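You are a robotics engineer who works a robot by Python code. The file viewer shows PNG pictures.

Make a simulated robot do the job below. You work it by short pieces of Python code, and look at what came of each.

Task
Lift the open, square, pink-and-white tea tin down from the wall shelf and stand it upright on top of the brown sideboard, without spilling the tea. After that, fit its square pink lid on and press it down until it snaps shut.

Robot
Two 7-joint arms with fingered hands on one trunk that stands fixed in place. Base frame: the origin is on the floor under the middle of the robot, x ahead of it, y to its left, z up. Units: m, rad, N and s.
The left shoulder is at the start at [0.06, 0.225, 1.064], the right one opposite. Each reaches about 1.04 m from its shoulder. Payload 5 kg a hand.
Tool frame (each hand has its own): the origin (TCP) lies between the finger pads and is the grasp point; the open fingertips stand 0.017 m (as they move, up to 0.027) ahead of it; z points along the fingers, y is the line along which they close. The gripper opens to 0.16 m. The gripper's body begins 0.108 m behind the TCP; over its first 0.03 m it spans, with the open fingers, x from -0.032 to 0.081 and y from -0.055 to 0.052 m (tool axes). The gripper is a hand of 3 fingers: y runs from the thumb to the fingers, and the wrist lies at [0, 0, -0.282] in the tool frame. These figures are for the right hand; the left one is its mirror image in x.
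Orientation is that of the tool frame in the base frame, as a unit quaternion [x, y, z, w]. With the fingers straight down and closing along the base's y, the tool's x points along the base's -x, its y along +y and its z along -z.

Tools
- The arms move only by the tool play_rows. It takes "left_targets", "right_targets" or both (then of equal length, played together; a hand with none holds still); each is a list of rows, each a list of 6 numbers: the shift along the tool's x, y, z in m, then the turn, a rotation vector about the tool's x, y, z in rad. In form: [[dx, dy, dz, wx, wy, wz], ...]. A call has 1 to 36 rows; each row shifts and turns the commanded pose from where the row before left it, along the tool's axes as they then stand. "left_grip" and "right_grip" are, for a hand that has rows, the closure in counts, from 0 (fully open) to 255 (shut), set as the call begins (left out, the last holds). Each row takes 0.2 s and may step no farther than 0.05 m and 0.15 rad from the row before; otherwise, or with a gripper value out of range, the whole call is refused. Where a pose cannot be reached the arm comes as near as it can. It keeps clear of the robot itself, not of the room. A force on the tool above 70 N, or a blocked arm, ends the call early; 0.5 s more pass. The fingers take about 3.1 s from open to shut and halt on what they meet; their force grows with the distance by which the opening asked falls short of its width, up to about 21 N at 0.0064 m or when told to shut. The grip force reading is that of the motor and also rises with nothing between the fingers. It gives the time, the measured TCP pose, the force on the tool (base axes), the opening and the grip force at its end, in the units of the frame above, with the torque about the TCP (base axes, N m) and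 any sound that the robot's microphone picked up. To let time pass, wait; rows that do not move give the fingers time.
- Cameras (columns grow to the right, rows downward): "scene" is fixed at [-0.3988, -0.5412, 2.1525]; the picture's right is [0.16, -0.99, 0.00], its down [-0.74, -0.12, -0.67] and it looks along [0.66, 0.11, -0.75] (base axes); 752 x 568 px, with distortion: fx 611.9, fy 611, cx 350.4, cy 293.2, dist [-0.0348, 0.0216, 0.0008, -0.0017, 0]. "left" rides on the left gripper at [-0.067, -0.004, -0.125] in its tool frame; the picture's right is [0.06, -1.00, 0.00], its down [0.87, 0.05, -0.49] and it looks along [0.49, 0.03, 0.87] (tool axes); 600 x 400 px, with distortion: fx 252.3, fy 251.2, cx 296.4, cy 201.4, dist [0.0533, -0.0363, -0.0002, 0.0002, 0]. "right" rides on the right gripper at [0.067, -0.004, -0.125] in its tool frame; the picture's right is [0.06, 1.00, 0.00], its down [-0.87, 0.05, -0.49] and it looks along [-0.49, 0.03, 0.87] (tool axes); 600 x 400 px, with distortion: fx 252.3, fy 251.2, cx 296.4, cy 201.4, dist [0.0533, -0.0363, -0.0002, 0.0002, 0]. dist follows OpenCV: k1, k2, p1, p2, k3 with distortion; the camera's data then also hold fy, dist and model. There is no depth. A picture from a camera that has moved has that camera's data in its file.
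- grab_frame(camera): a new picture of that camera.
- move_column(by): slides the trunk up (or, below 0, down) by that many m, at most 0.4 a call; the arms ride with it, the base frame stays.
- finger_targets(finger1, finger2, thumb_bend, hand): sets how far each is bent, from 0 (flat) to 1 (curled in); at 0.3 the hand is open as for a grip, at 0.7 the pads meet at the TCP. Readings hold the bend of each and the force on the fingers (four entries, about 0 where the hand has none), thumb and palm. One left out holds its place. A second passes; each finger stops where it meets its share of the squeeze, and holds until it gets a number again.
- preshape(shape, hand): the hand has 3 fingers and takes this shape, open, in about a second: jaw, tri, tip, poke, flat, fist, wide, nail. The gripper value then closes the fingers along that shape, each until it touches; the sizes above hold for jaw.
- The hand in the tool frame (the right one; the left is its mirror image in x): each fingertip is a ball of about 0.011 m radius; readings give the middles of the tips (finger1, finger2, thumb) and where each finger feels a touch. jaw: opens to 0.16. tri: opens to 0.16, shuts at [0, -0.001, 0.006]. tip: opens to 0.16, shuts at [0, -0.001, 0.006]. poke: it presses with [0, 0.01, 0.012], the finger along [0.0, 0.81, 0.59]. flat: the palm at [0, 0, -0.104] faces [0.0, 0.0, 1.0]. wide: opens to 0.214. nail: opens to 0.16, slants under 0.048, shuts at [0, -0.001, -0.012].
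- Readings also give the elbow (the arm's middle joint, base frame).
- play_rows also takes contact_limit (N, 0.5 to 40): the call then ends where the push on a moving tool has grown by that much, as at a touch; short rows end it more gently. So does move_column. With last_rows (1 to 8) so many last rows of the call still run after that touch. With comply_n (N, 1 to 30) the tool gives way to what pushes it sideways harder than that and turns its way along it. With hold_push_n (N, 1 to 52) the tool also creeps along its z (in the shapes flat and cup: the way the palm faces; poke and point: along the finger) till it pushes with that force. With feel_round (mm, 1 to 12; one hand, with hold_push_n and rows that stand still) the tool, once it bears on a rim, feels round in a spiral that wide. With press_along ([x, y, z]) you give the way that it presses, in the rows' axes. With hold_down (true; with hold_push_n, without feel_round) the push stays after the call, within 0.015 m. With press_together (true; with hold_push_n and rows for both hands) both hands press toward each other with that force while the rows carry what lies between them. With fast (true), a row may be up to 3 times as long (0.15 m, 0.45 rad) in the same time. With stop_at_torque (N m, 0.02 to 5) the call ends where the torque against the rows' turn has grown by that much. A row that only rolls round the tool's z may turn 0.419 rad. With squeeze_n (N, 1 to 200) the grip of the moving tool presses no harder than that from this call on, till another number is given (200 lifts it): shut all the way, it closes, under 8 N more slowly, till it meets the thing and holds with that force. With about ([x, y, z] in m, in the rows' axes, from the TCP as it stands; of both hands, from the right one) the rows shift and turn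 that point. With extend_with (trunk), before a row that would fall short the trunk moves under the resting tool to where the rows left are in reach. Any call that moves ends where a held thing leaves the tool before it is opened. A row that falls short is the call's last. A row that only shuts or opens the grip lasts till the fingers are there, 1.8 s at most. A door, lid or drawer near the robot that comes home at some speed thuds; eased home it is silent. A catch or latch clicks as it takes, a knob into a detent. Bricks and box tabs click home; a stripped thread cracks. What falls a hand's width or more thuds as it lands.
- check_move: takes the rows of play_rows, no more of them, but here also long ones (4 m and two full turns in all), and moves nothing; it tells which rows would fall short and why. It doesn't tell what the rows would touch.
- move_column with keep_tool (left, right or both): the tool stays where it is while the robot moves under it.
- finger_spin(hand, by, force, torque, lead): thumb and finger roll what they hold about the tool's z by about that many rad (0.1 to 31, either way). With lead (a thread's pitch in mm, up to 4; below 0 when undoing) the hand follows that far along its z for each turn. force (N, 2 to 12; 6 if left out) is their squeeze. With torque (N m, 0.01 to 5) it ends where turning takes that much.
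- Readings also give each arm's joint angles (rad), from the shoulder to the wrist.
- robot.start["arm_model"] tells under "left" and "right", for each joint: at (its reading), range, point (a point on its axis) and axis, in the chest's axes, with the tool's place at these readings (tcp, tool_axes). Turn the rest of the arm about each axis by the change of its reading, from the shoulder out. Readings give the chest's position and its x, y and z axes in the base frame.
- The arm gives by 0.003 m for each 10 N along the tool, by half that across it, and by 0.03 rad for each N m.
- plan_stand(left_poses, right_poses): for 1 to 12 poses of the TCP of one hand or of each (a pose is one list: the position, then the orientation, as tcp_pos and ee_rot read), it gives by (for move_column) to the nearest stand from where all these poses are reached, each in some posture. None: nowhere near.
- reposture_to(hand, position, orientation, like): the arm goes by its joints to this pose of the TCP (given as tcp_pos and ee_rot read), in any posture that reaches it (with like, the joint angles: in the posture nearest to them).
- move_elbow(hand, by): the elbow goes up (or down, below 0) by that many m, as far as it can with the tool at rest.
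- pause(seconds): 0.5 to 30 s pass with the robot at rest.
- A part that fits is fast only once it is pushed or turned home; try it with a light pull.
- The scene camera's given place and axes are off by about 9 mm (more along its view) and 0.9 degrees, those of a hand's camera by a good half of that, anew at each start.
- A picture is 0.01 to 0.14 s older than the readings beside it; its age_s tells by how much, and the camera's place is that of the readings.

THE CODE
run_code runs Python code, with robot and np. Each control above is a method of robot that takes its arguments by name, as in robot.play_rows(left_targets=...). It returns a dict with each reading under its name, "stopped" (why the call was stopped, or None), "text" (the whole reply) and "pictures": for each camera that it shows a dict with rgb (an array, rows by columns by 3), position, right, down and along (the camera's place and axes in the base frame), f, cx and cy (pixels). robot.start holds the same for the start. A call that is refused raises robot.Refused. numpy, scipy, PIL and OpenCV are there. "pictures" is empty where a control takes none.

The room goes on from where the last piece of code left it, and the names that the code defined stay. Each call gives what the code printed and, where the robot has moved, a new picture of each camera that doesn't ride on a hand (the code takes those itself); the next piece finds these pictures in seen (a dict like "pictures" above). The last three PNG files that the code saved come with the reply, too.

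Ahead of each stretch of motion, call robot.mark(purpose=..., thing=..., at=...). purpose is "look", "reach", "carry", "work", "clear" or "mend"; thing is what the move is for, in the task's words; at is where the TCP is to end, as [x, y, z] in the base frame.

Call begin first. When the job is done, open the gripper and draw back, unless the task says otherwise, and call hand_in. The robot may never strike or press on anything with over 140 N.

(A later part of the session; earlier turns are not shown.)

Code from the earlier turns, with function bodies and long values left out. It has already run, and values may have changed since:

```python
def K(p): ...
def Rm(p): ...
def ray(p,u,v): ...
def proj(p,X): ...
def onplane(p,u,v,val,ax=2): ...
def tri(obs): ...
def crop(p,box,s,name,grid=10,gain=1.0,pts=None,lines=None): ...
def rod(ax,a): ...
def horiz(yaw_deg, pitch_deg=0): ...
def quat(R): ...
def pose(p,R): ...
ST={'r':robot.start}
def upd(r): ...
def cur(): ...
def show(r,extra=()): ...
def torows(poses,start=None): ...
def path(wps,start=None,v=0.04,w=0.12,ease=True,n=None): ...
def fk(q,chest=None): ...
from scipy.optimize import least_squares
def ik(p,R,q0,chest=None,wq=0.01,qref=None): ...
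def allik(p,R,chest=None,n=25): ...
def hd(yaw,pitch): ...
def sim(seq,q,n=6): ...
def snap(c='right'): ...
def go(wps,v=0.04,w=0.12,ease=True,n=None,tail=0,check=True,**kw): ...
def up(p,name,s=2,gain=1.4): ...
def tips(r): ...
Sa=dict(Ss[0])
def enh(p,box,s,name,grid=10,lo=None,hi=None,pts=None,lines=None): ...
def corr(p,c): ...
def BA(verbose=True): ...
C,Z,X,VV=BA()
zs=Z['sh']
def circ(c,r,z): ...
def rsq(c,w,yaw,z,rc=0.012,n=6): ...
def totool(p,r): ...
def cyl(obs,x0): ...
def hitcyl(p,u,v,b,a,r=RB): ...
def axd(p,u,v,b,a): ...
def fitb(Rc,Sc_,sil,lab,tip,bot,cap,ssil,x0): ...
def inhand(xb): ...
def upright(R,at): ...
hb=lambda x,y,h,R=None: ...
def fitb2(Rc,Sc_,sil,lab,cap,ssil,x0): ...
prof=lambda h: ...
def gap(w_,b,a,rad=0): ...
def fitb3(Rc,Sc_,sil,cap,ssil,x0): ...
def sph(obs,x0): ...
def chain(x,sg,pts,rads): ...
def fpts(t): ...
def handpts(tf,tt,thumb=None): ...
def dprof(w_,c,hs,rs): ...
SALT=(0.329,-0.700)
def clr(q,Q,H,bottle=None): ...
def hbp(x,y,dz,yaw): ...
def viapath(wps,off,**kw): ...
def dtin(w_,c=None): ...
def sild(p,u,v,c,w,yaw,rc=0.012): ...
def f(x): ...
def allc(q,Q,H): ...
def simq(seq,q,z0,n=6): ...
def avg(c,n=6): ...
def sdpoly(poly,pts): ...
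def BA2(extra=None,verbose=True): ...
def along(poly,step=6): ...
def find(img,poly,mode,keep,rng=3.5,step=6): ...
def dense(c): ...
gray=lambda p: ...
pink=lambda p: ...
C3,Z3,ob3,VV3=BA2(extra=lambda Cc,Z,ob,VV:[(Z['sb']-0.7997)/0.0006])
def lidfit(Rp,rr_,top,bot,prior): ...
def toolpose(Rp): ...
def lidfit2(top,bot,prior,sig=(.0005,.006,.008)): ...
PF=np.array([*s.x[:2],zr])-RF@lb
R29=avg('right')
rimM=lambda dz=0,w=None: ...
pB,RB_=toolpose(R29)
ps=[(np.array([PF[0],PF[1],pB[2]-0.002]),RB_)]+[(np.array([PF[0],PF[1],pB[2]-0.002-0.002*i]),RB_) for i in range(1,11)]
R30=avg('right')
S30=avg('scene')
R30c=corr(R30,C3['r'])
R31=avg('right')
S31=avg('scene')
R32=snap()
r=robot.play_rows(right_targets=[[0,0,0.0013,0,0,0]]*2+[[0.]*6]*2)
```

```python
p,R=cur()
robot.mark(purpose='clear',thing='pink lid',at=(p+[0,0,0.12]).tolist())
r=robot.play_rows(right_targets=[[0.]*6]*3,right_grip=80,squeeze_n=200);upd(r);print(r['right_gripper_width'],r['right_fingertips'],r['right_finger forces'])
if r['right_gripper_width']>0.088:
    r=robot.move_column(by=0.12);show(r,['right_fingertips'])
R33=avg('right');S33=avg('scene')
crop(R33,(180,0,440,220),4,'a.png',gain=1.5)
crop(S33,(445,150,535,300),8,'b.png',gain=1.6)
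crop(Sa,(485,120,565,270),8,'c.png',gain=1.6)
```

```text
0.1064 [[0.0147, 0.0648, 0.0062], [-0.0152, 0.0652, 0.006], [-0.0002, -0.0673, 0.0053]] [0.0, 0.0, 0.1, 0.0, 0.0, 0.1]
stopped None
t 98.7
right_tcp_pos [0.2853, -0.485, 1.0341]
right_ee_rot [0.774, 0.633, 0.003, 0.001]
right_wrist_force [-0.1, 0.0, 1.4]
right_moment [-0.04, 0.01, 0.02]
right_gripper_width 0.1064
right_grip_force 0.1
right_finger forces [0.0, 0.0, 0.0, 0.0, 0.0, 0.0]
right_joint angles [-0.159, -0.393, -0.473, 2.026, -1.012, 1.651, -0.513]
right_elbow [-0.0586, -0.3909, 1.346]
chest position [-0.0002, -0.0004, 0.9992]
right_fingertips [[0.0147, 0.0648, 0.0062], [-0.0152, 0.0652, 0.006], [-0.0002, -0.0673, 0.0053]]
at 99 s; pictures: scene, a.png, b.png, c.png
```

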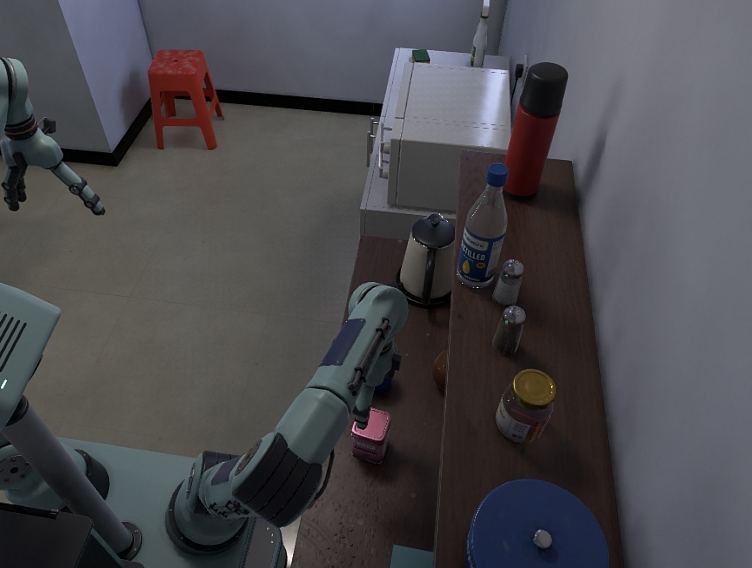

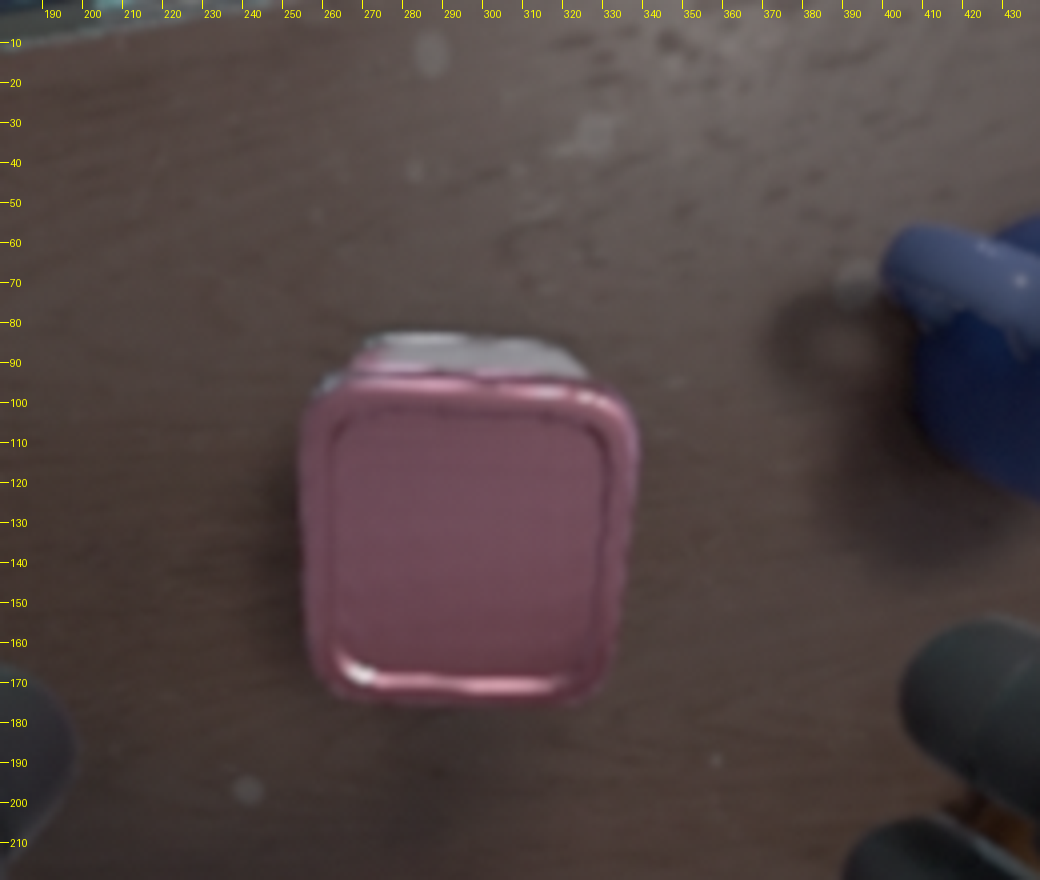

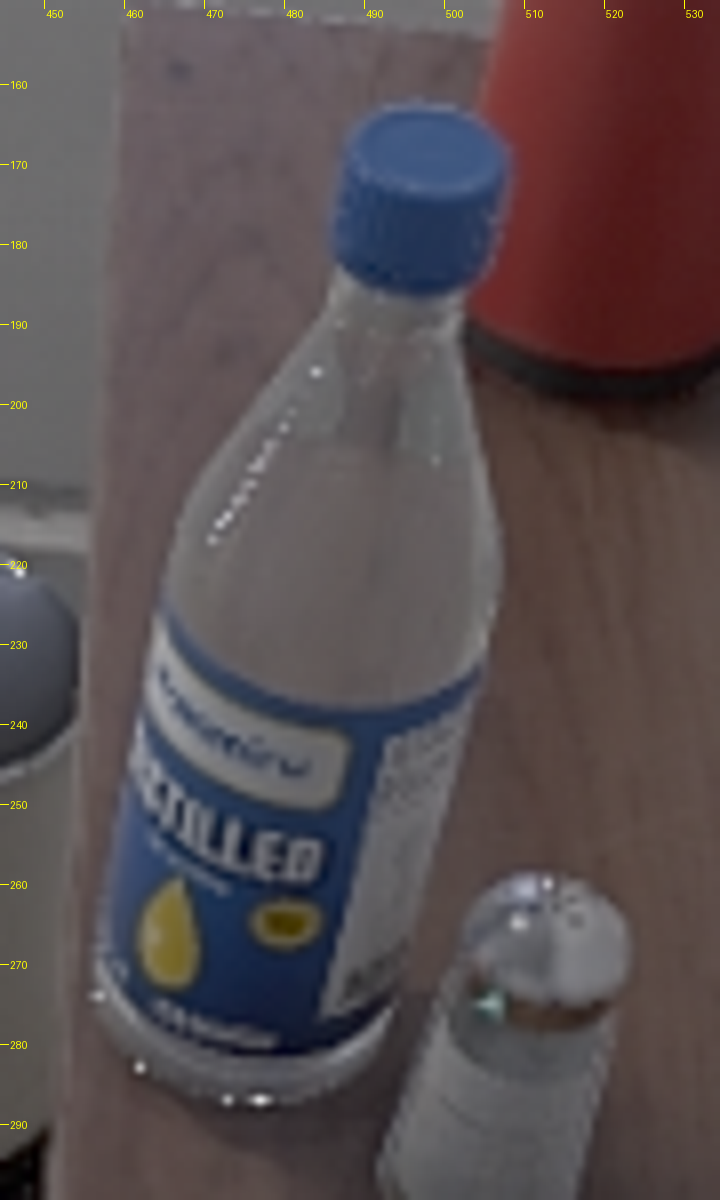

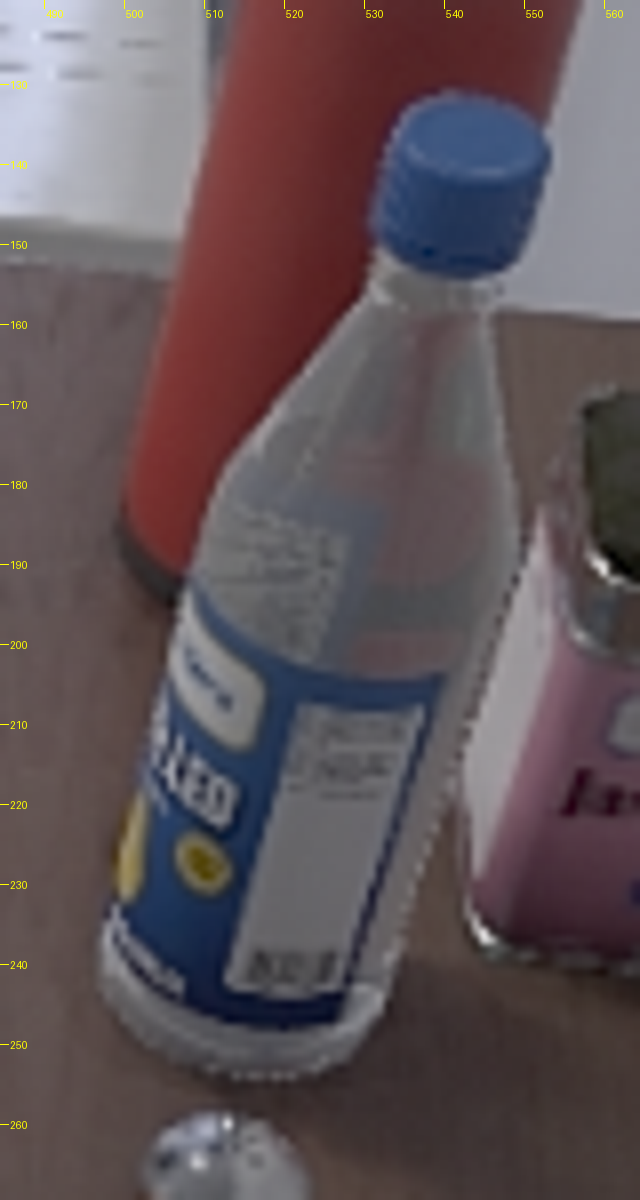

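```python
def azim(cam,u,v,c,r=0.033):
    o=cam['position'][:2]-np.array(c);d=ray(cam,u,v);dp=d[:2]
    A=dp@dp;B=2*o@dp;Cc=o@o-r*r;t=(-B-np.sqrt(max(B*B-4*A*Cc,0)))/(2*A);w_=o+t*dp;return round(np.degrees(np.arctan2(w_[1],w_[0]))%360,1),round(cam['position'][2]+t*d[2]-zs,3)
Sc3=corr(Sa,C3['s'])
home=onplane(Sc3,543.5,136.3,X['cap'][2])[:2];now=onplane(Sc3,498,168,X['cap'][2])[:2];print(home,now)
print('badge',azim(Sc3,509.8,227,home),azim(Sc3,480.2,265,now));print('panel corner',azim(Sc3,521.5,207.5,home),azim(Sc3,493,241.5,now))
BP=(0.376,-0.648);HOME=np.array([0.4695,-0.7205]);YG=-44;Qg=hd(YG,0);fw=Qg[:,2]
zg=zs+0.116;bI=np.array([0,0,-0.072])
Pg=np.array([*BP,zg])-Qg@bI;Ppre=Pg-fw*0.135
wps=[(np.array([0.30,-0.495,1.24]),hd(-70,45)),(np.array([0.30,-0.535,1.41]),hd(-50,10)),(Ppre,Qg)]
ps=path(wps,v=0.035,w=0.11);rows=torows(ps)
print(len(rows),robot.check_move(right_targets=rows+torows([(Pg,Qg),(np.array([*HOME,zg])-hd(-83,0)@bI,hd(-83,0))],start=ps[-1]))['text'])
qq=np.array(ST['r']['right_joint angles'])
for q,Q in ps[1::2]+[ps[-1],(Pg-fw*.07,Qg),(Pg,Qg),(np.array([.43,-.67,zg])-hd(-65,0)@bI,hd(-65,0)),(np.array([*HOME,zg])-hd(-83,0)@bI,hd(-83,0))]:
    qq,e=ik(np.array(q),Q,qq,wq=0.02);pts=fk(qq)[2];print(qq.round(2),pts[3].round(2),pts[5].round(2),clr(q,Q,handpts(.066,.066),BP))
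```

```text
[ 0.4701 -0.7195] [ 0.3752 -0.6467]
badge (np.float64(144.1), np.float64(0.063)) (np.float64(184.3), np.float64(0.062))
panel corner (np.float64(162.9), np.float64(0.115)) (np.float64(205.7), np.float64(0.116))
20 every row is in reach
right fingertips at the last pose, as now bent (base frame): [[0.544, -0.79, 1.43], [0.544, -0.79, 1.46], [0.413, -0.805, 1.445]]
[-0.15 -0.41 -0.38  2.02 -1.1   1.7  -0.52] [-0.06 -0.39  1.35] [ 0.28 -0.46  1.34] {'salt': 172, 'pep': 174, 'flask': 352, 'shelf': 99, 'wall': 331, 'bottle': 126}
[-0.14 -0.44 -0.21  2.01 -1.26  1.79 -0.56] [-0.07 -0.38  1.35] [ 0.28 -0.41  1.37] {'salt': 200, 'pep': 202, 'flask': 348, 'shelf': 125, 'wall': 338, 'bottle': 154}
[-0.12 -0.46 -0.06  2.   -1.41  1.87 -0.65] [-0.08 -0.37  1.35] [ 0.27 -0.37  1.4 ] {'salt': 220, 'pep': 213, 'flask': 340, 'shelf': 141, 'wall': 343, 'bottle': 165}
[-0.09 -0.49  0.07  1.99 -1.54  1.9  -0.75] [-0.09 -0.36  1.35] [ 0.25 -0.33  1.42] {'salt': 218, 'pep': 203, 'flask': 332, 'shelf': 132, 'wall': 331, 'bottle': 163}
[-0.07 -0.52  0.17  1.99 -1.65  1.9  -0.86] [-0.11 -0.36  1.34] [ 0.23 -0.31  1.44] {'salt': 188, 'pep': 170, 'flask': 320, 'shelf': 99, 'wall': 319, 'bottle': 141}
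[-0.09 -0.59  0.21  1.99 -1.73  1.82 -0.9 ] [-0.13 -0.36  1.33] [ 0.19 -0.29  1.45] {'salt': 157, 'pep': 137, 'flask': 314, 'shelf': 65, 'wall': 306, 'bottle': 122}
[-0.14 -0.66  0.21  1.98 -1.81  1.69 -0.93] [-0.16 -0.36  1.31] [ 0.16 -0.3   1.46] {'salt': 136, 'pep': 116, 'flask': 314, 'shelf': 50, 'wall': 288, 'bottle': 116}
[-0.23 -0.73  0.15  2.   -1.88  1.53 -0.95] [-0.17 -0.38  1.29] [ 0.13 -0.32  1.46] {'salt': 116, 'pep': 96, 'flask': 311, 'shelf': 68, 'wall': 265, 'bottle': 99}
[-0.37 -0.77 -0.02  1.99 -1.98  1.3  -0.91] [-0.18 -0.42  1.26] [ 0.12 -0.37  1.45] {'salt': 70, 'pep': 63, 'flask': 278, 'shelf': 93, 'wall': 216, 'bottle': 61}
[-0.44 -0.78 -0.12  1.96 -2.03  1.18 -0.89] [-0.17 -0.44  1.25] [ 0.13 -0.41  1.44] {'salt': 45, 'pep': 49, 'flask': 253, 'shelf': 80, 'wall': 185, 'bottle': 43}
[-0.44 -0.78 -0.12  1.96 -2.03  1.18 -0.89] [-0.17 -0.44  1.25] [ 0.13 -0.41  1.44] {'salt': 45, 'pep': 49, 'flask': 253, 'shelf': 80, 'wall': 185, 'bottle': 43}
[-0.52 -0.7  -0.29  1.87 -2.08  1.07 -0.84] [-0.13 -0.45  1.27] [ 0.17 -0.45  1.44] {'salt': 14, 'pep': 44, 'flask': 189, 'shelf': 46, 'wall': 140, 'bottle': 22}
[-0.62 -0.6  -0.49  1.73 -2.09  0.95 -0.79] [-0.09 -0.47  1.28] [ 0.23 -0.5   1.44] {'salt': 9, 'pep': 67, 'flask': 121, 'shelf': 34, 'wall': 91, 'bottle': 2}
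[-0.53 -0.27 -0.59  1.59 -2.29  1.18 -0.53] [ 0.   -0.41  1.35] [ 0.34 -0.48  1.44] {'salt': 25, 'pep': 110, 'flask': 60, 'shelf': 34, 'wall': 72, 'bottle': -39}
[-0.33  0.09 -0.7   1.27 -2.12  1.22 -0.45] [ 0.13 -0.36  1.37] [ 0.44 -0.51  1.44] {'salt': 55, 'pep': 143, 'flask': 33, 'shelf': 34, 'wall': 35, 'bottle': -6}
at 99 s; pictures: scene
```

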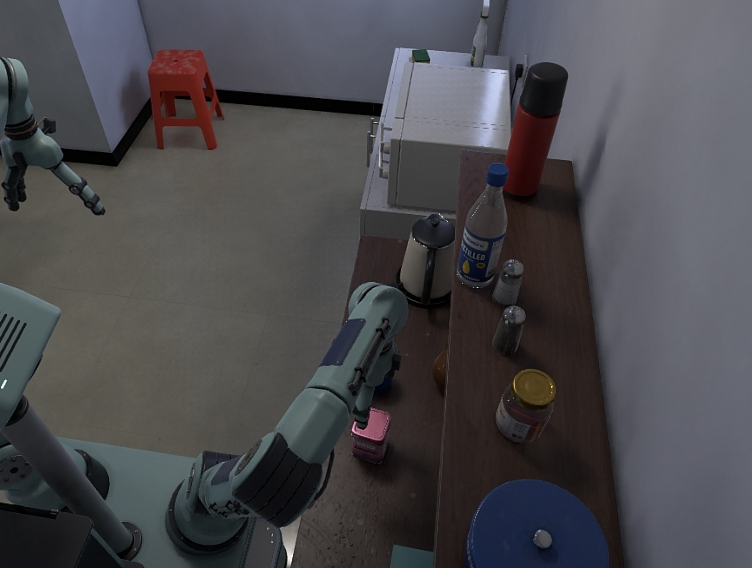

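```python
BP=(0.3755,-0.6475);YG=-40;Qg=hd(YG,0);fw=Qg[:,2]
Pg=np.array([*BP,zg])-Qg@bI;Ppre=Pg-fw*0.125+[0,0,0.01]
wps=[(np.array([0.30,-0.495,1.24]),hd(-68,45)),(np.array([0.30,-0.54,1.42]),hd(-47,10)),(Ppre,Qg)]
robot.mark(purpose='reach',thing='bottle, to put it back',at=Pg.tolist())
r=go(wps,v=0.035,w=0.11,right_grip=100);show(r,['right_fingertips'])
R34=avg('right',3);S34=avg('scene',3);R34c=corr(R34,C3['r'])
crop(R34,(0,0,600,400),2,'a.png',grid=20,gain=1.5,lines=[proj(R34c,circ(BP,.033,zs+h)) for h in (0.06,0.127)])
```

```text
stopped None
t 103.2
right_tcp_pos [0.3358, -0.6129, 1.4539]
right_ee_rot [0.242, 0.666, -0.244, 0.662]
right_wrist_force [1.1, 0.2, -0.4]
right_moment [-0.01, -0.01, -0.01]
right_gripper_width 0.0963
right_grip_force 0.1
right_finger forces [0.0, 0.0, 0.1, 0.0, 0.1, 0.0]
right_joint angles [-0.504, -0.794, -0.162, 1.902, -1.967, 1.138, -0.99]
right_elbow [-0.1636, -0.4551, 1.2407]
chest position [-0.0004, -0.0003, 0.9987]
right_fingertips [[0.0142, 0.0595, 0.0064], [-0.0154, 0.0593, 0.0055], [-0.0004, -0.0614, 0.0052]]
  + right joints allow a turn about the tool's z of [4.538, -2.094]
at 103 s; pictures: scene, a.png
```

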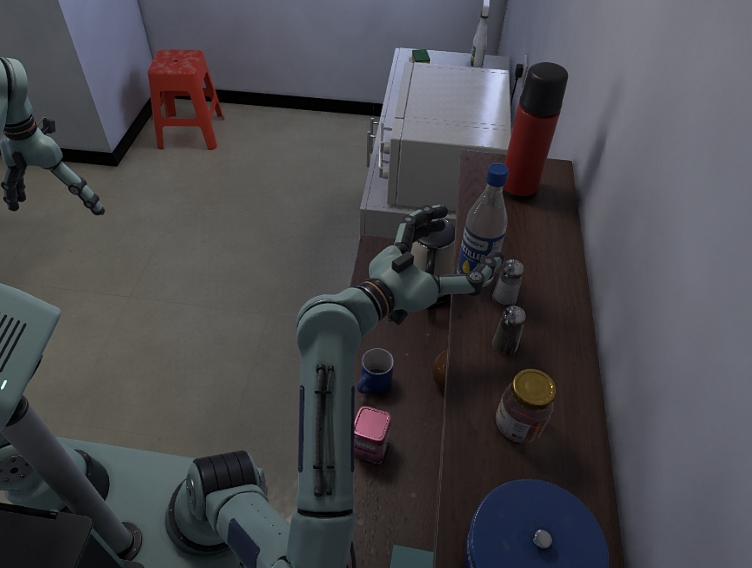

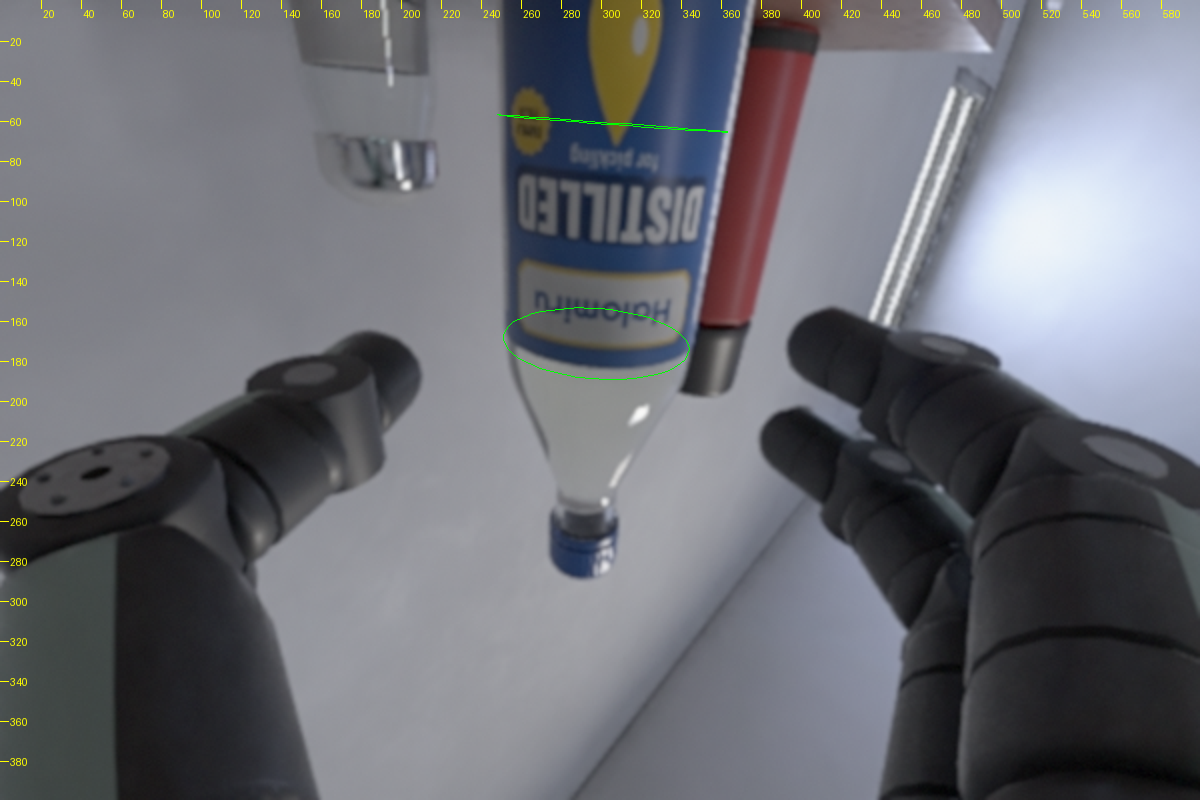

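```python
pC,RC=toolpose(R34);print(pC)
obsb=[(R34c,250.5,30),(R34c,252.5,150),(R34c,372,30),(R34c,350,150)]
def f(x):
    o=[]
    for p_,u,v in obsb:
        d=ray(p_,u,v)[:2];d/=np.linalg.norm(d);e=x-p_['position'][:2];o.append(abs(d[0]*e[1]-d[1]*e[0])-0.0337)
    return np.array(o)*1000
sb_=least_squares(f,BP);print(sb_.x,sb_.fun)
d=ray(R34c,190,102);o=R34c['position'];t=(np.array(SALT)-o[:2])@d[:2]/(d[:2]@d[:2]);print('salt top',o+t*d)
BP=tuple((sb_.x+np.array(BP))/2+0.5*((sb_.x-np.array(BP))@Qg[:2,1])*Qg[:2,1]);print(BP)
Pg=np.array([*BP,zg])-Qg@bI
ps=path([(Pg-fw*0.04+[0,0,0.008],Qg),(Pg,Qg)],start=(pC,RC),v=0.014)
for q,Q in ps: print(q.round(3),clr(q,Q,handpts(.06,.06),BP))
r=robot.play_rows(right_targets=torows(ps,start=(pC,RC)));show(r,['right_fingertips'])
R35=snap();S35=snap('scene');print(toolpose(R35)[0],Pg)
crop(R35,(0,0,600,400),2,'a.png',grid=20,gain=1.7)
crop(S35,(420,130,560,340),6,'b.png',gain=1.7)
```

```text
[ 0.3366 -0.6128  1.4526]
[ 0.3797 -0.6491] [-0.2783  0.2757  0.1097 -0.1124]
salt top [ 0.3293 -0.6999  1.4154]
(np.float64(0.3780970618203875), np.float64(-0.6477366747839828))
[ 0.34  -0.615  1.453] {'salt': 38, 'pep': 51, 'flask': 244, 'shelf': 71, 'wall': 176, 'bottle': 30}
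[ 0.346 -0.621  1.453] {'salt': 34, 'pep': 50, 'flask': 235, 'shelf': 67, 'wall': 170, 'bottle': 26}
[ 0.356 -0.629  1.453] {'salt': 28, 'pep': 48, 'flask': 223, 'shelf': 61, 'wall': 162, 'bottle': 20}
[ 0.366 -0.637  1.453] {'salt': 25, 'pep': 47, 'flask': 210, 'shelf': 56, 'wall': 154, 'bottle': 17}
[ 0.376 -0.646  1.453] {'salt': 23, 'pep': 49, 'flask': 198, 'shelf': 51, 'wall': 146, 'bottle': 16}
[ 0.385 -0.654  1.453] {'salt': 21, 'pep': 52, 'flask': 185, 'shelf': 47, 'wall': 138, 'bottle': 18}
[ 0.395 -0.662  1.453] {'salt': 20, 'pep': 57, 'flask': 173, 'shelf': 44, 'wall': 129, 'bottle': 20}
[ 0.405 -0.67   1.452] {'salt': 18, 'pep': 64, 'flask': 160, 'shelf': 42, 'wall': 121, 'bottle': 22}
[ 0.414 -0.678  1.451] {'salt': 16, 'pep': 65, 'flask': 148, 'shelf': 40, 'wall': 113, 'bottle': 17}
[ 0.424 -0.686  1.448] {'salt': 12, 'pep': 65, 'flask': 136, 'shelf': 37, 'wall': 105, 'bottle': 11}
[ 0.43  -0.691  1.446] {'salt': 11, 'pep': 64, 'flask': 128, 'shelf': 35, 'wall': 100, 'bottle': 6}
[ 0.433 -0.694  1.445] {'salt': 10, 'pep': 64, 'flask': 124, 'shelf': 34, 'wall': 97, 'bottle': 2}
stopped None
t 105.9
right_tcp_pos [0.4326, -0.6921, 1.4467]
right_ee_rot [0.241, 0.665, -0.24, 0.665]
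right_wrist_force [0.2, 0.6, 0.1]
right_moment [0.0, 0.01, 0.0]
right_gripper_width 0.0963
right_grip_force 0.1
right_finger forces [0.0, 0.1, 0.0, 0.0, 0.0, 0.0]
right_joint angles [-0.702, -0.641, -0.503, 1.71, -2.035, 0.925, -0.888]
right_elbow [-0.0929, -0.4845, 1.2693]
chest position [-0.0011, -0.0008, 0.9984]
right_fingertips [[0.0142, 0.0595, 0.0064], [-0.0154, 0.0593, 0.0055], [-0.0004, -0.0614, 0.0052]]
  + right joints allow a turn about the tool's z of [4.538, -2.269]
[ 0.4332 -0.6935  1.4465] [ 0.4333 -0.694   1.4446]
at 106 s; pictures: scene, a.png, b.png
```

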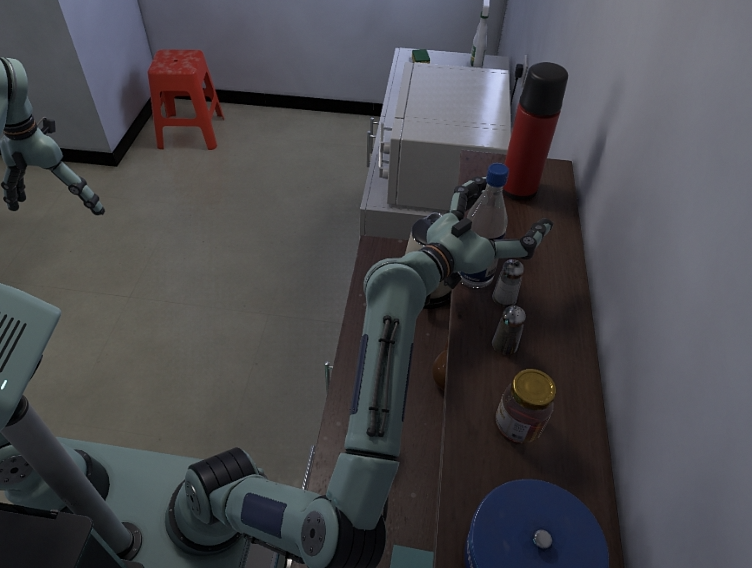

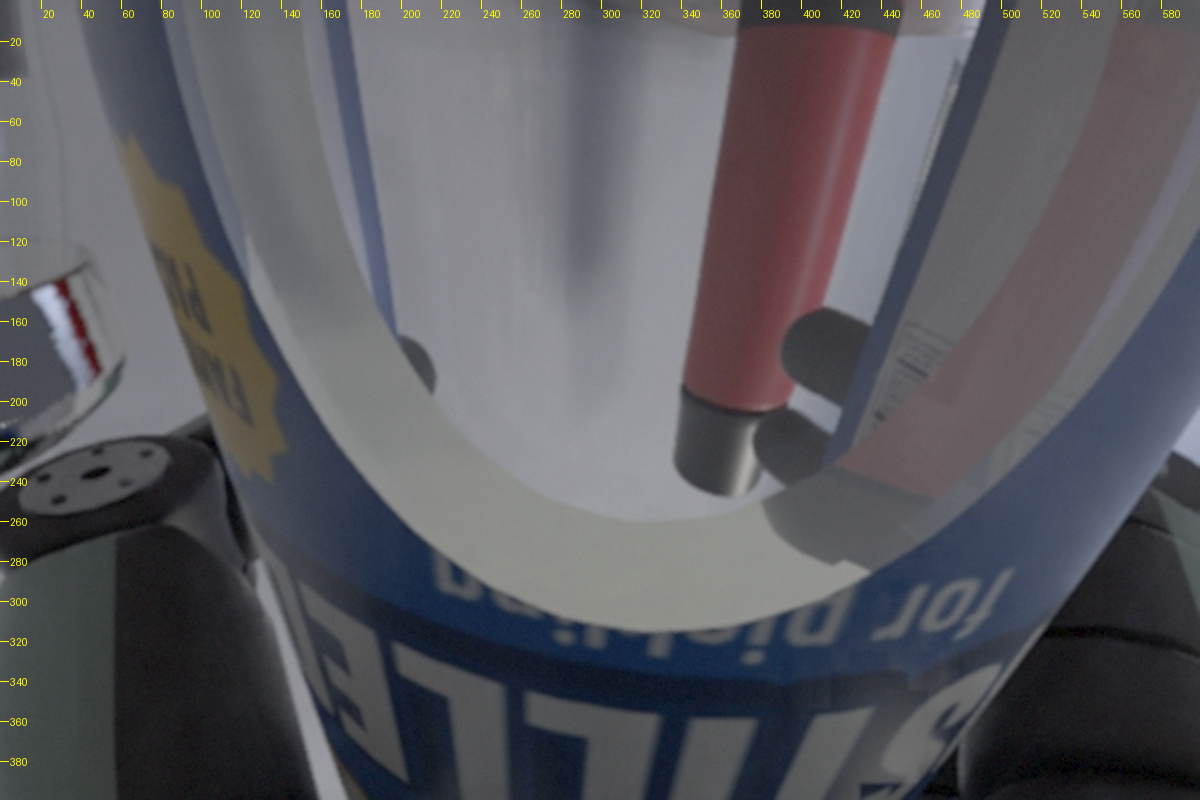

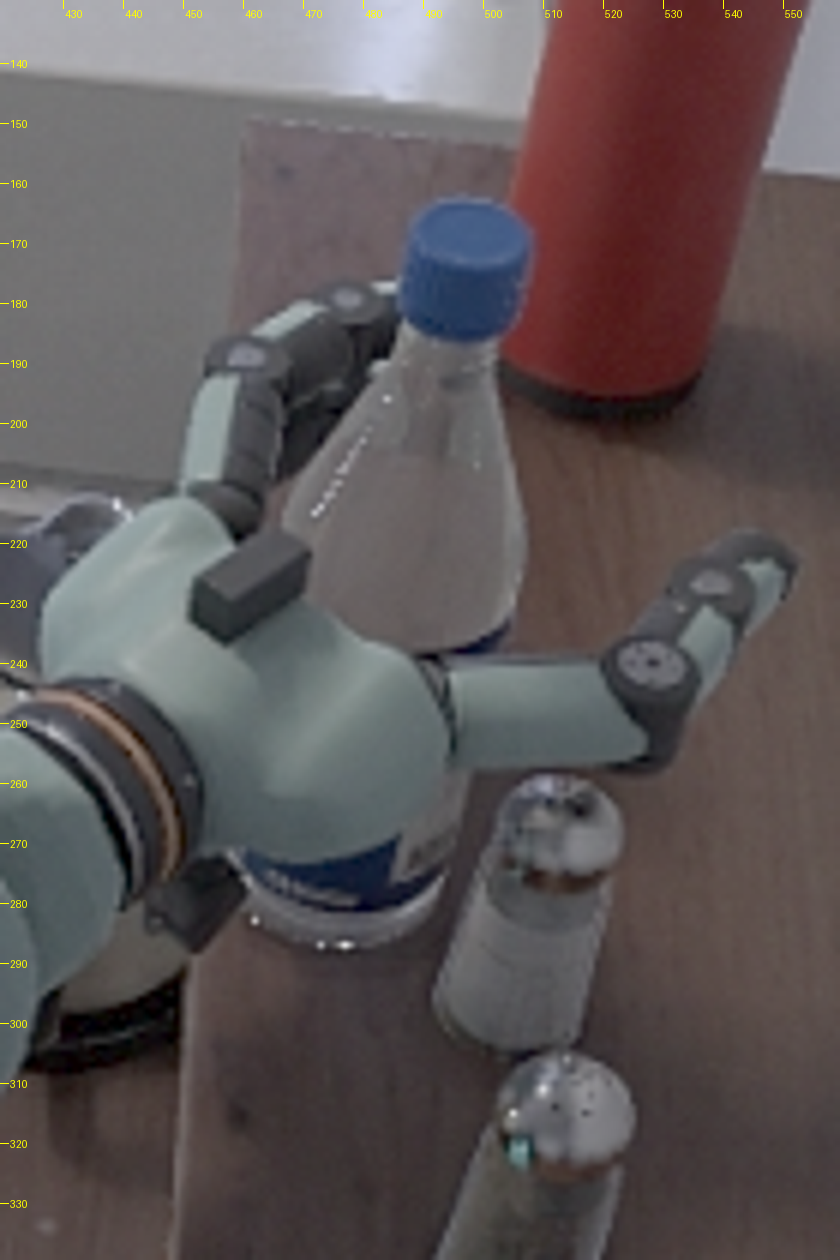

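```python
r=robot.play_rows(right_targets=[[0.]*6]*2+[[0.002,0,0,0,0,0]]*3,right_grip=190);upd(r);print(r['right_bend'],r['right_finger forces'])
r=robot.finger_targets(finger1=0.9,finger2=0.9,thumb_bend=0.9,hand='right');show(r,['right_fingertips','right_bend'])
if r['right_finger forces'][4]<22:
    r=robot.pause(seconds=1.0);show(r,['right_fingertips','right_bend'])
R36=snap();S36=snap('scene')
crop(S36,(420,130,560,340),6,'b.png',gain=1.7)
```

```text
[0.6, 0.6, 0.6] [0.1, 0.0, 0.1, 0.1, 0.1, 0.0]
stopped None
t 109.7
right_tcp_pos [0.4306, -0.6937, 1.4417]
right_ee_rot [0.24, 0.665, -0.239, 0.665]
right_wrist_force [-0.8, -1.7, 0.4]
right_moment [0.0, 0.02, 0.17]
right_gripper_width 0.0035
right_grip_force 5.5
right_finger forces [1.7, 2.6, 0.1, 0.0, 6.3, 0.0]
right_joint angles [-0.698, -0.649, -0.506, 1.728, -2.044, 0.92, -0.876]
right_elbow [-0.093, -0.4856, 1.267]
chest position [-0.0013, -0.0011, 0.9984]
right_fingertips [[0.0141, 0.0076, -0.0013], [-0.0146, 0.0087, -0.0006], [0.0001, 0.0035, -0.011]]
right_bend [0.73, 0.73, 0.86]
  + left_mean force [-0.12, 0.32, 0.13]
  + right_mean force [-0.55, -1.03, 0.15]
  + right_touch [[0.0153, 0.0319, -0.0804], [-0.0147, 0.0309, -0.0803], [-0.0005, -0.0317, -0.0784]]
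stopped None
t 110.7
right_tcp_pos [0.4306, -0.6936, 1.4417]
right_ee_rot [0.238, 0.666, -0.238, 0.666]
right_wrist_force [-1.6, -2.2, 1.0]
right_moment [0.02, 0.06, 0.17]
right_gripper_width 0.0032
right_grip_force 7.9
right_finger forces [2.7, 3.8, 0.0, 0.0, 8.6, 0.0]
right_joint angles [-0.698, -0.649, -0.506, 1.728, -2.042, 0.92, -0.88]
right_elbow [-0.093, -0.4856, 1.267]
chest position [-0.0013, -0.0011, 0.9984]
right_fingertips [[0.0138, 0.0082, -0.0018], [-0.0146, 0.0087, -0.0006], [-0.0003, 0.002, -0.0096]]
right_bend [0.73, 0.73, 0.76]
  + left_mean force [0.01, -0.01, 0.15]
  + right_mean force [-1.18, -2.14, 0.49]
  + right_touch [[0.0149, 0.0315, -0.0797], [-0.0144, 0.0313, -0.0801], [-0.0002, -0.0313, -0.0761]]
at 111 s; pictures: scene, b.png
```

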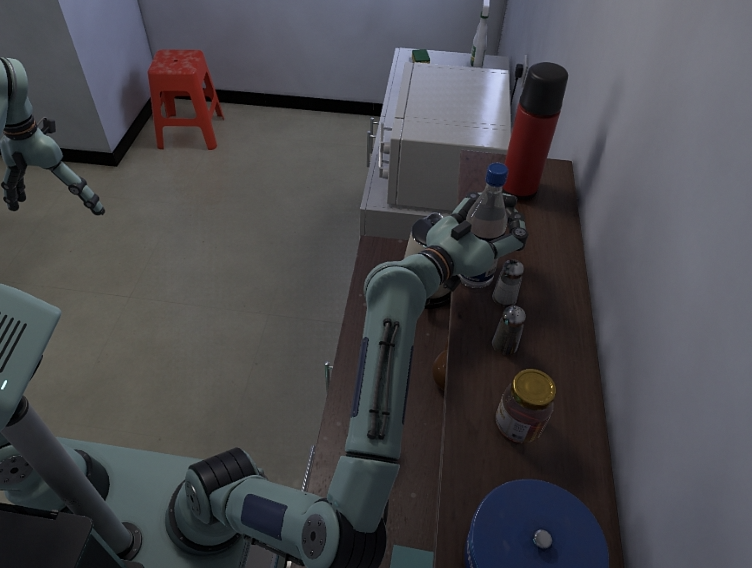

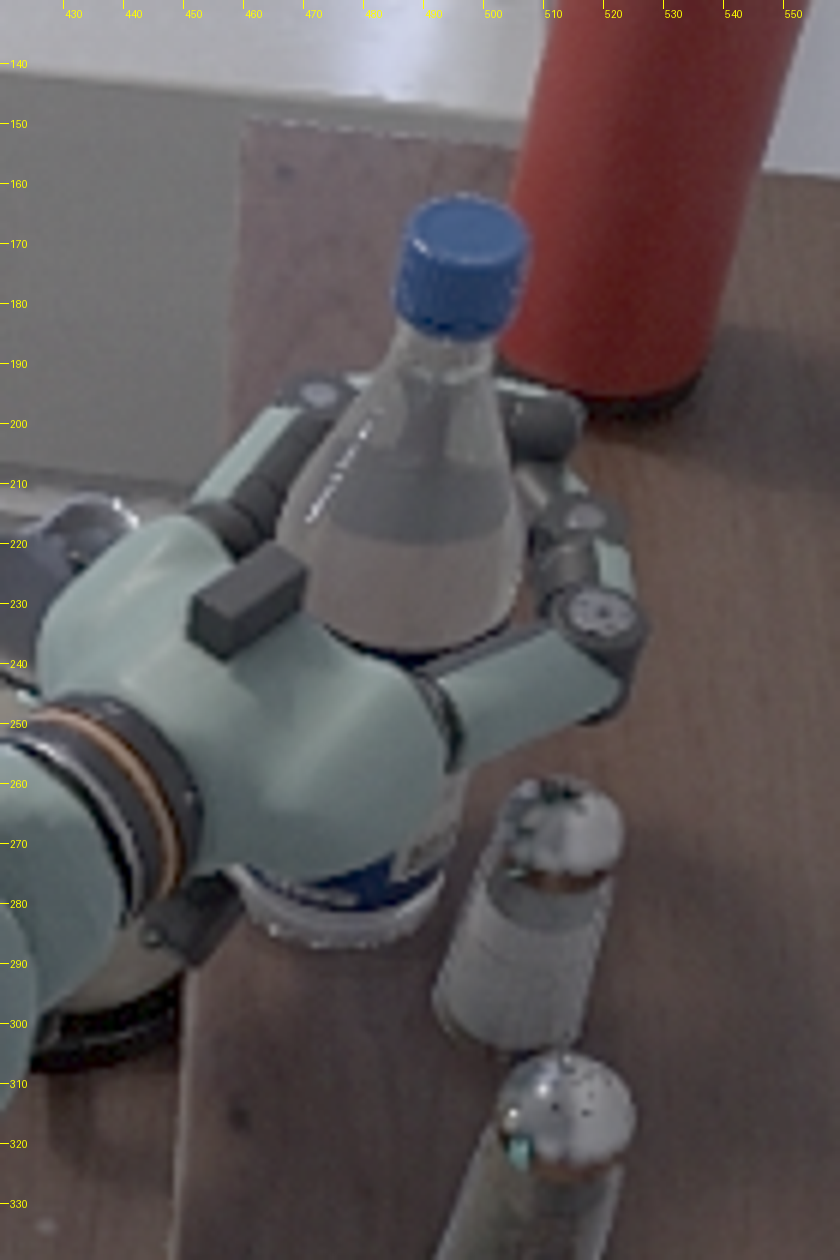

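```python
r=robot.finger_targets(finger1=1.0,finger2=1.0,thumb_bend=1.0,hand='right');show(r,['right_fingertips','right_bend'])
R36=snap();S36=snap('scene')
crop(S36,(420,130,560,340),5,'b.png',gain=1.7)
crop(R36,(0,0,600,400),2,'a.png',grid=20,gain=1.7)
```

```text
stopped None
t 111.5
right_tcp_pos [0.4306, -0.6936, 1.4417]
right_ee_rot [0.239, 0.665, -0.239, 0.666]
right_wrist_force [-0.6, -2.5, 1.0]
right_moment [-0.03, 0.08, 0.16]
right_gripper_width 0.003
right_grip_force 8.9
right_finger forces [3.1, 4.7, 0.0, 0.1, 9.9, 0.1]
right_joint angles [-0.698, -0.649, -0.506, 1.728, -2.04, 0.92, -0.88]
right_elbow [-0.093, -0.4856, 1.267]
chest position [-0.0013, -0.0011, 0.9984]
right_fingertips [[0.0154, 0.0078, -0.0013], [-0.0146, 0.0087, -0.0006], [-0.0004, 0.0035, -0.0093]]
right_bend [0.72, 0.72, 0.78]
  + left_mean force [0.04, -0.07, -0.07]
  + right_mean force [-1.36, -2.3, 0.55]
  + right_touch [[0.015, 0.0316, -0.0804], [-0.0157, 0.0317, -0.0792], [-0.0009, -0.0314, -0.0746]]
at 112 s; pictures: scene, b.png, a.png
```

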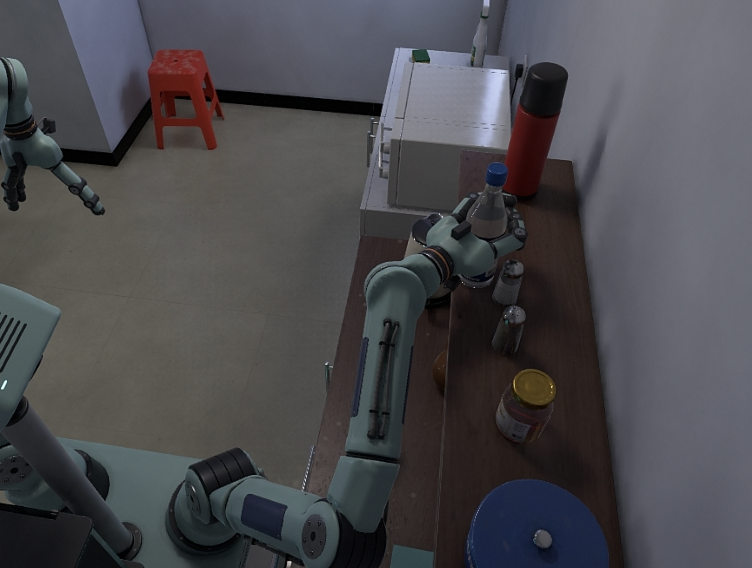

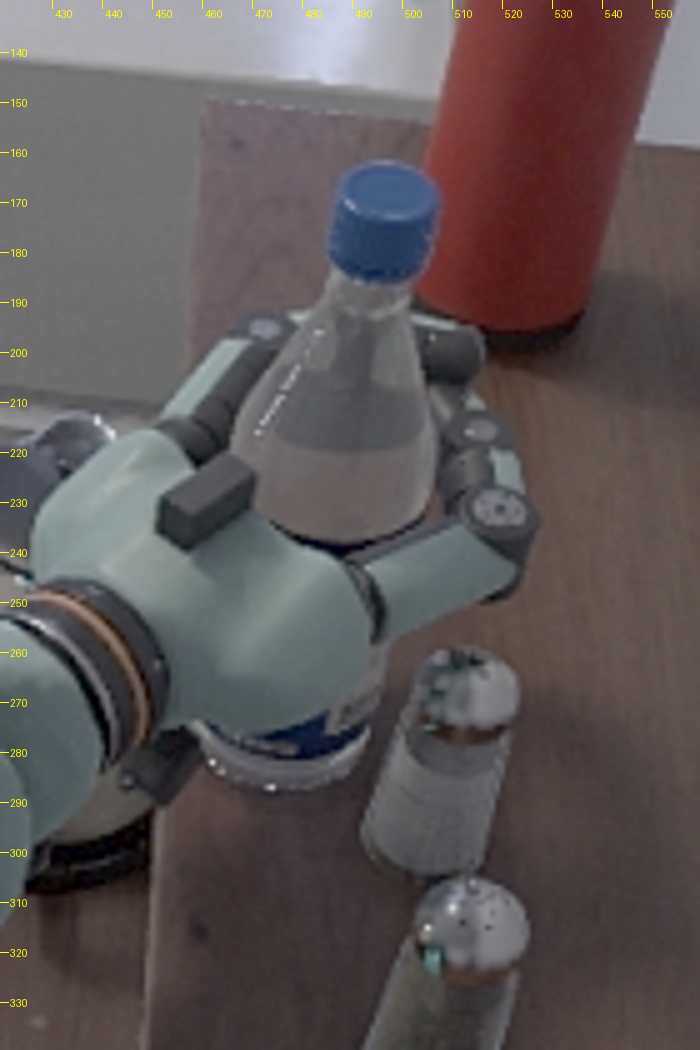

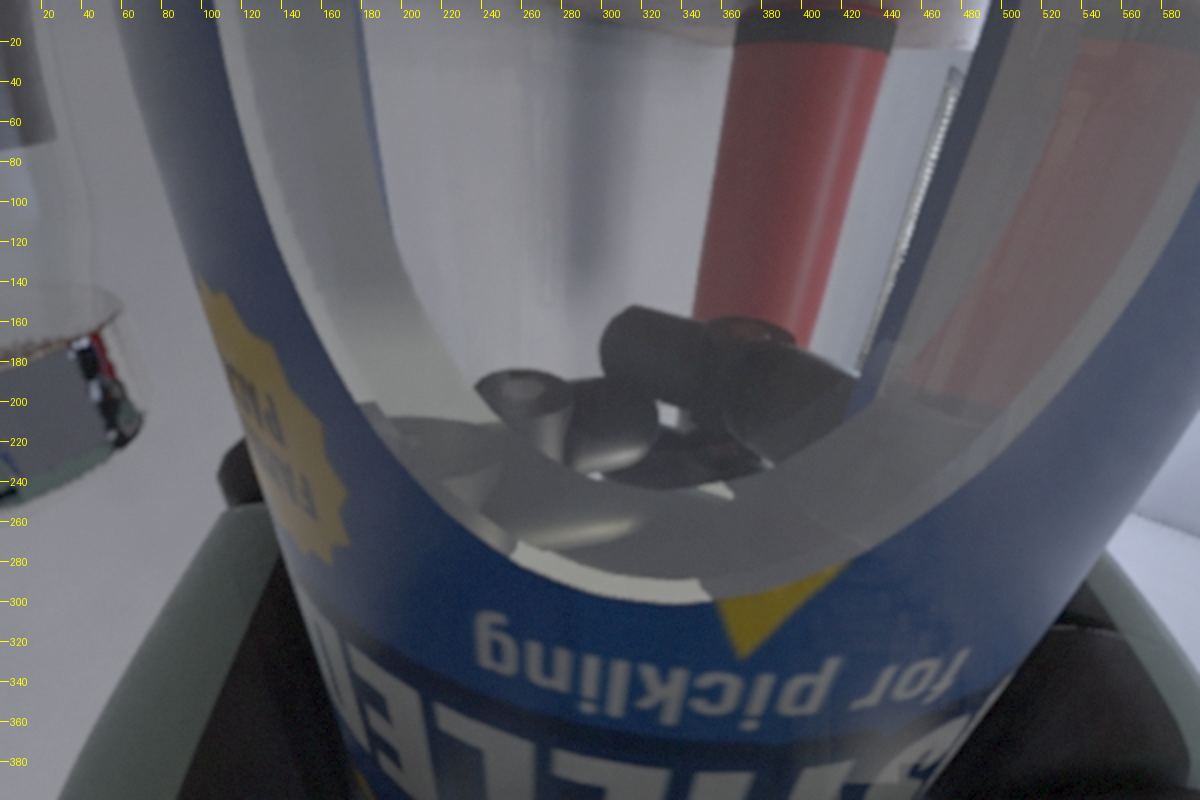

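```python
robot.mark(purpose='mend',thing='bottle, to put it back',at=(cur()[0]+fw*0.004).tolist())
r=robot.finger_targets(finger1=0.62,finger2=0.62,thumb_bend=0.58,hand='right');upd(r);print(r['right_bend'],r['right_finger forces'],r['right_fingertips'])
r=robot.play_rows(right_targets=[[0.0007,0.001,0.0015,0,0,0]]*3+[[0.]*6]*2,contact_limit=3);show(r,['right_fingertips','right_bend'])
S37=snap('scene');crop(S37,(420,130,560,340),5,'b.png',gain=1.7)
```

```text
[0.62, 0.62, 0.56] [0.0, 0.0, 0.0, 0.1, 0.1, 0.1] [[0.0153, 0.0272, 0.0053], [-0.0154, 0.0269, 0.0049], [0.0004, -0.0372, 0.0036]]
stopped None
t 114.3
right_tcp_pos [0.4389, -0.6941, 1.4397]
right_ee_rot [0.241, 0.666, -0.239, 0.664]
right_wrist_force [-1.9, 1.4, 0.6]
right_moment [0.0, 0.1, 0.1]
right_gripper_width 0.0508
right_grip_force 0.7
right_finger forces [0.0, 0.0, 0.0, 0.1, 1.5, 0.7]
right_joint angles [-0.705, -0.637, -0.524, 1.723, -2.049, 0.911, -0.86]
right_elbow [-0.0873, -0.4854, 1.271]
chest position [-0.0014, -0.0009, 0.9984]
right_fingertips [[0.0148, 0.0264, 0.0061], [-0.0154, 0.0257, 0.0064], [0.0004, -0.0372, 0.0036]]
right_bend [0.62, 0.62, 0.57]
  + left_mean force [0.16, 0.11, 0.33]
  + right_mean force [-1.89, 0.09, 1.04]
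  + right_touch [None, None, [-0.0002, -0.03, -0.0928]]
  + right joints allow a turn about the tool's z of [4.538, -2.269]
at 114 s; pictures: scene, b.png
```

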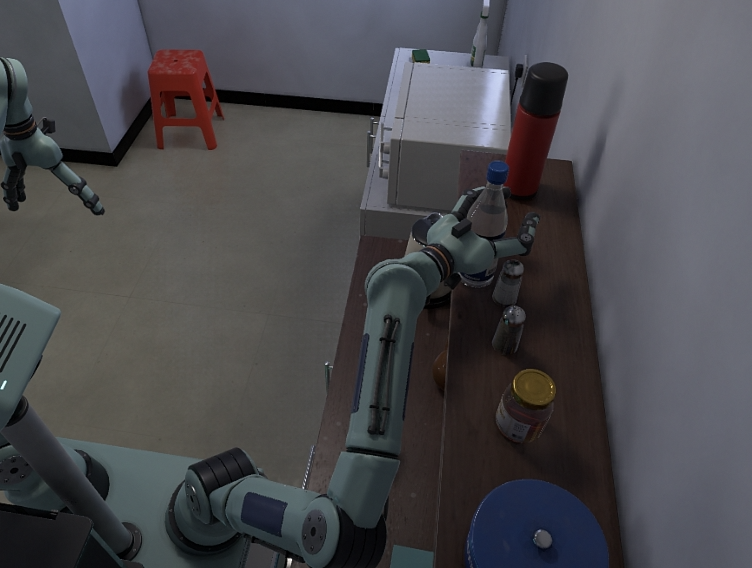

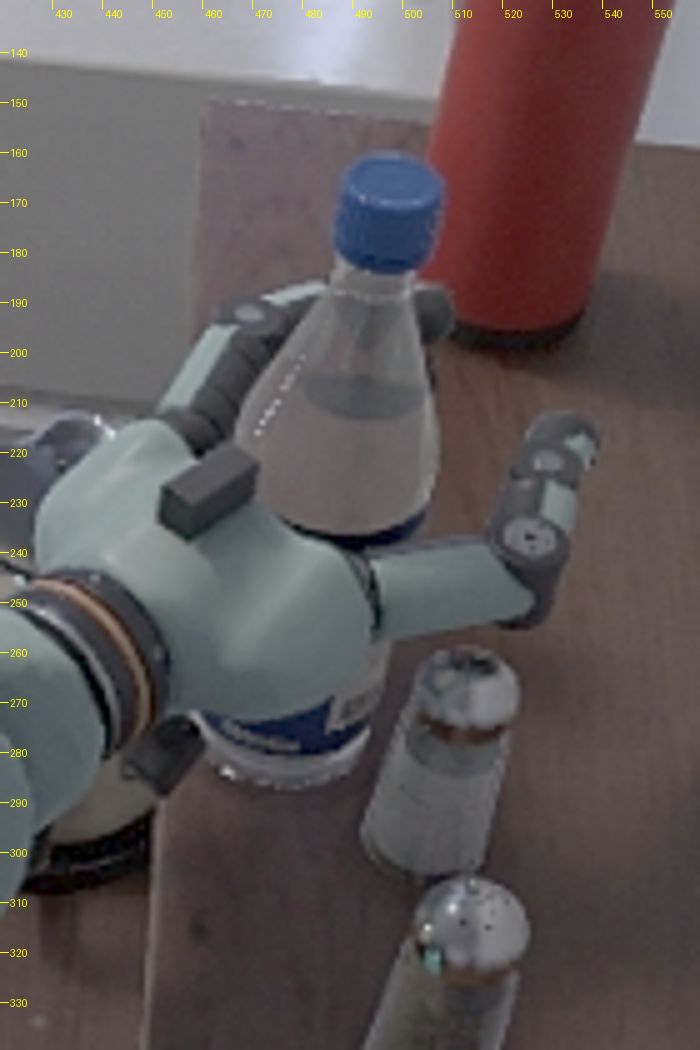

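```python
r=robot.finger_targets(finger1=0.9,finger2=0.9,thumb_bend=0.9,hand='right');show(r,['right_fingertips','right_bend'])
if r['right_finger forces'][4]<22:
    r=robot.pause(seconds=1.0);show(r,['right_fingertips','right_bend'])
R38=snap();S38=snap('scene');crop(S38,(420,130,560,340),5,'b.png',gain=1.7)
```

```text
stopped None
t 115.6
right_tcp_pos [0.4394, -0.6937, 1.4397]
right_ee_rot [0.241, 0.665, -0.238, 0.666]
right_wrist_force [-2.0, 0.9, 0.0]
right_moment [0.08, -0.08, 0.01]
right_gripper_width 0.0179
right_grip_force 26.1
right_finger forces [12.4, 12.5, 0.1, 0.1, 25.9, 1.2]
right_joint angles [-0.705, -0.637, -0.524, 1.726, -2.056, 0.911, -0.852]
right_elbow [-0.0881, -0.4852, 1.2682]
chest position [-0.0013, -0.0008, 0.9984]
right_fingertips [[0.0155, -0.012, -0.0131], [-0.0153, -0.0112, -0.0134], [-0.0003, -0.033, 0.0066]]
right_bend [0.82, 0.81, 0.61]
  + left_mean force [-0.09, -0.11, -0.14]
  + right_mean force [-1.91, 0.04, 0.71]
  + right_touch [[0.0151, 0.03, -0.0776], [-0.0156, 0.0302, -0.0761], [0.0006, -0.0308, -0.0932]]
at 116 s; pictures: scene, b.png
```

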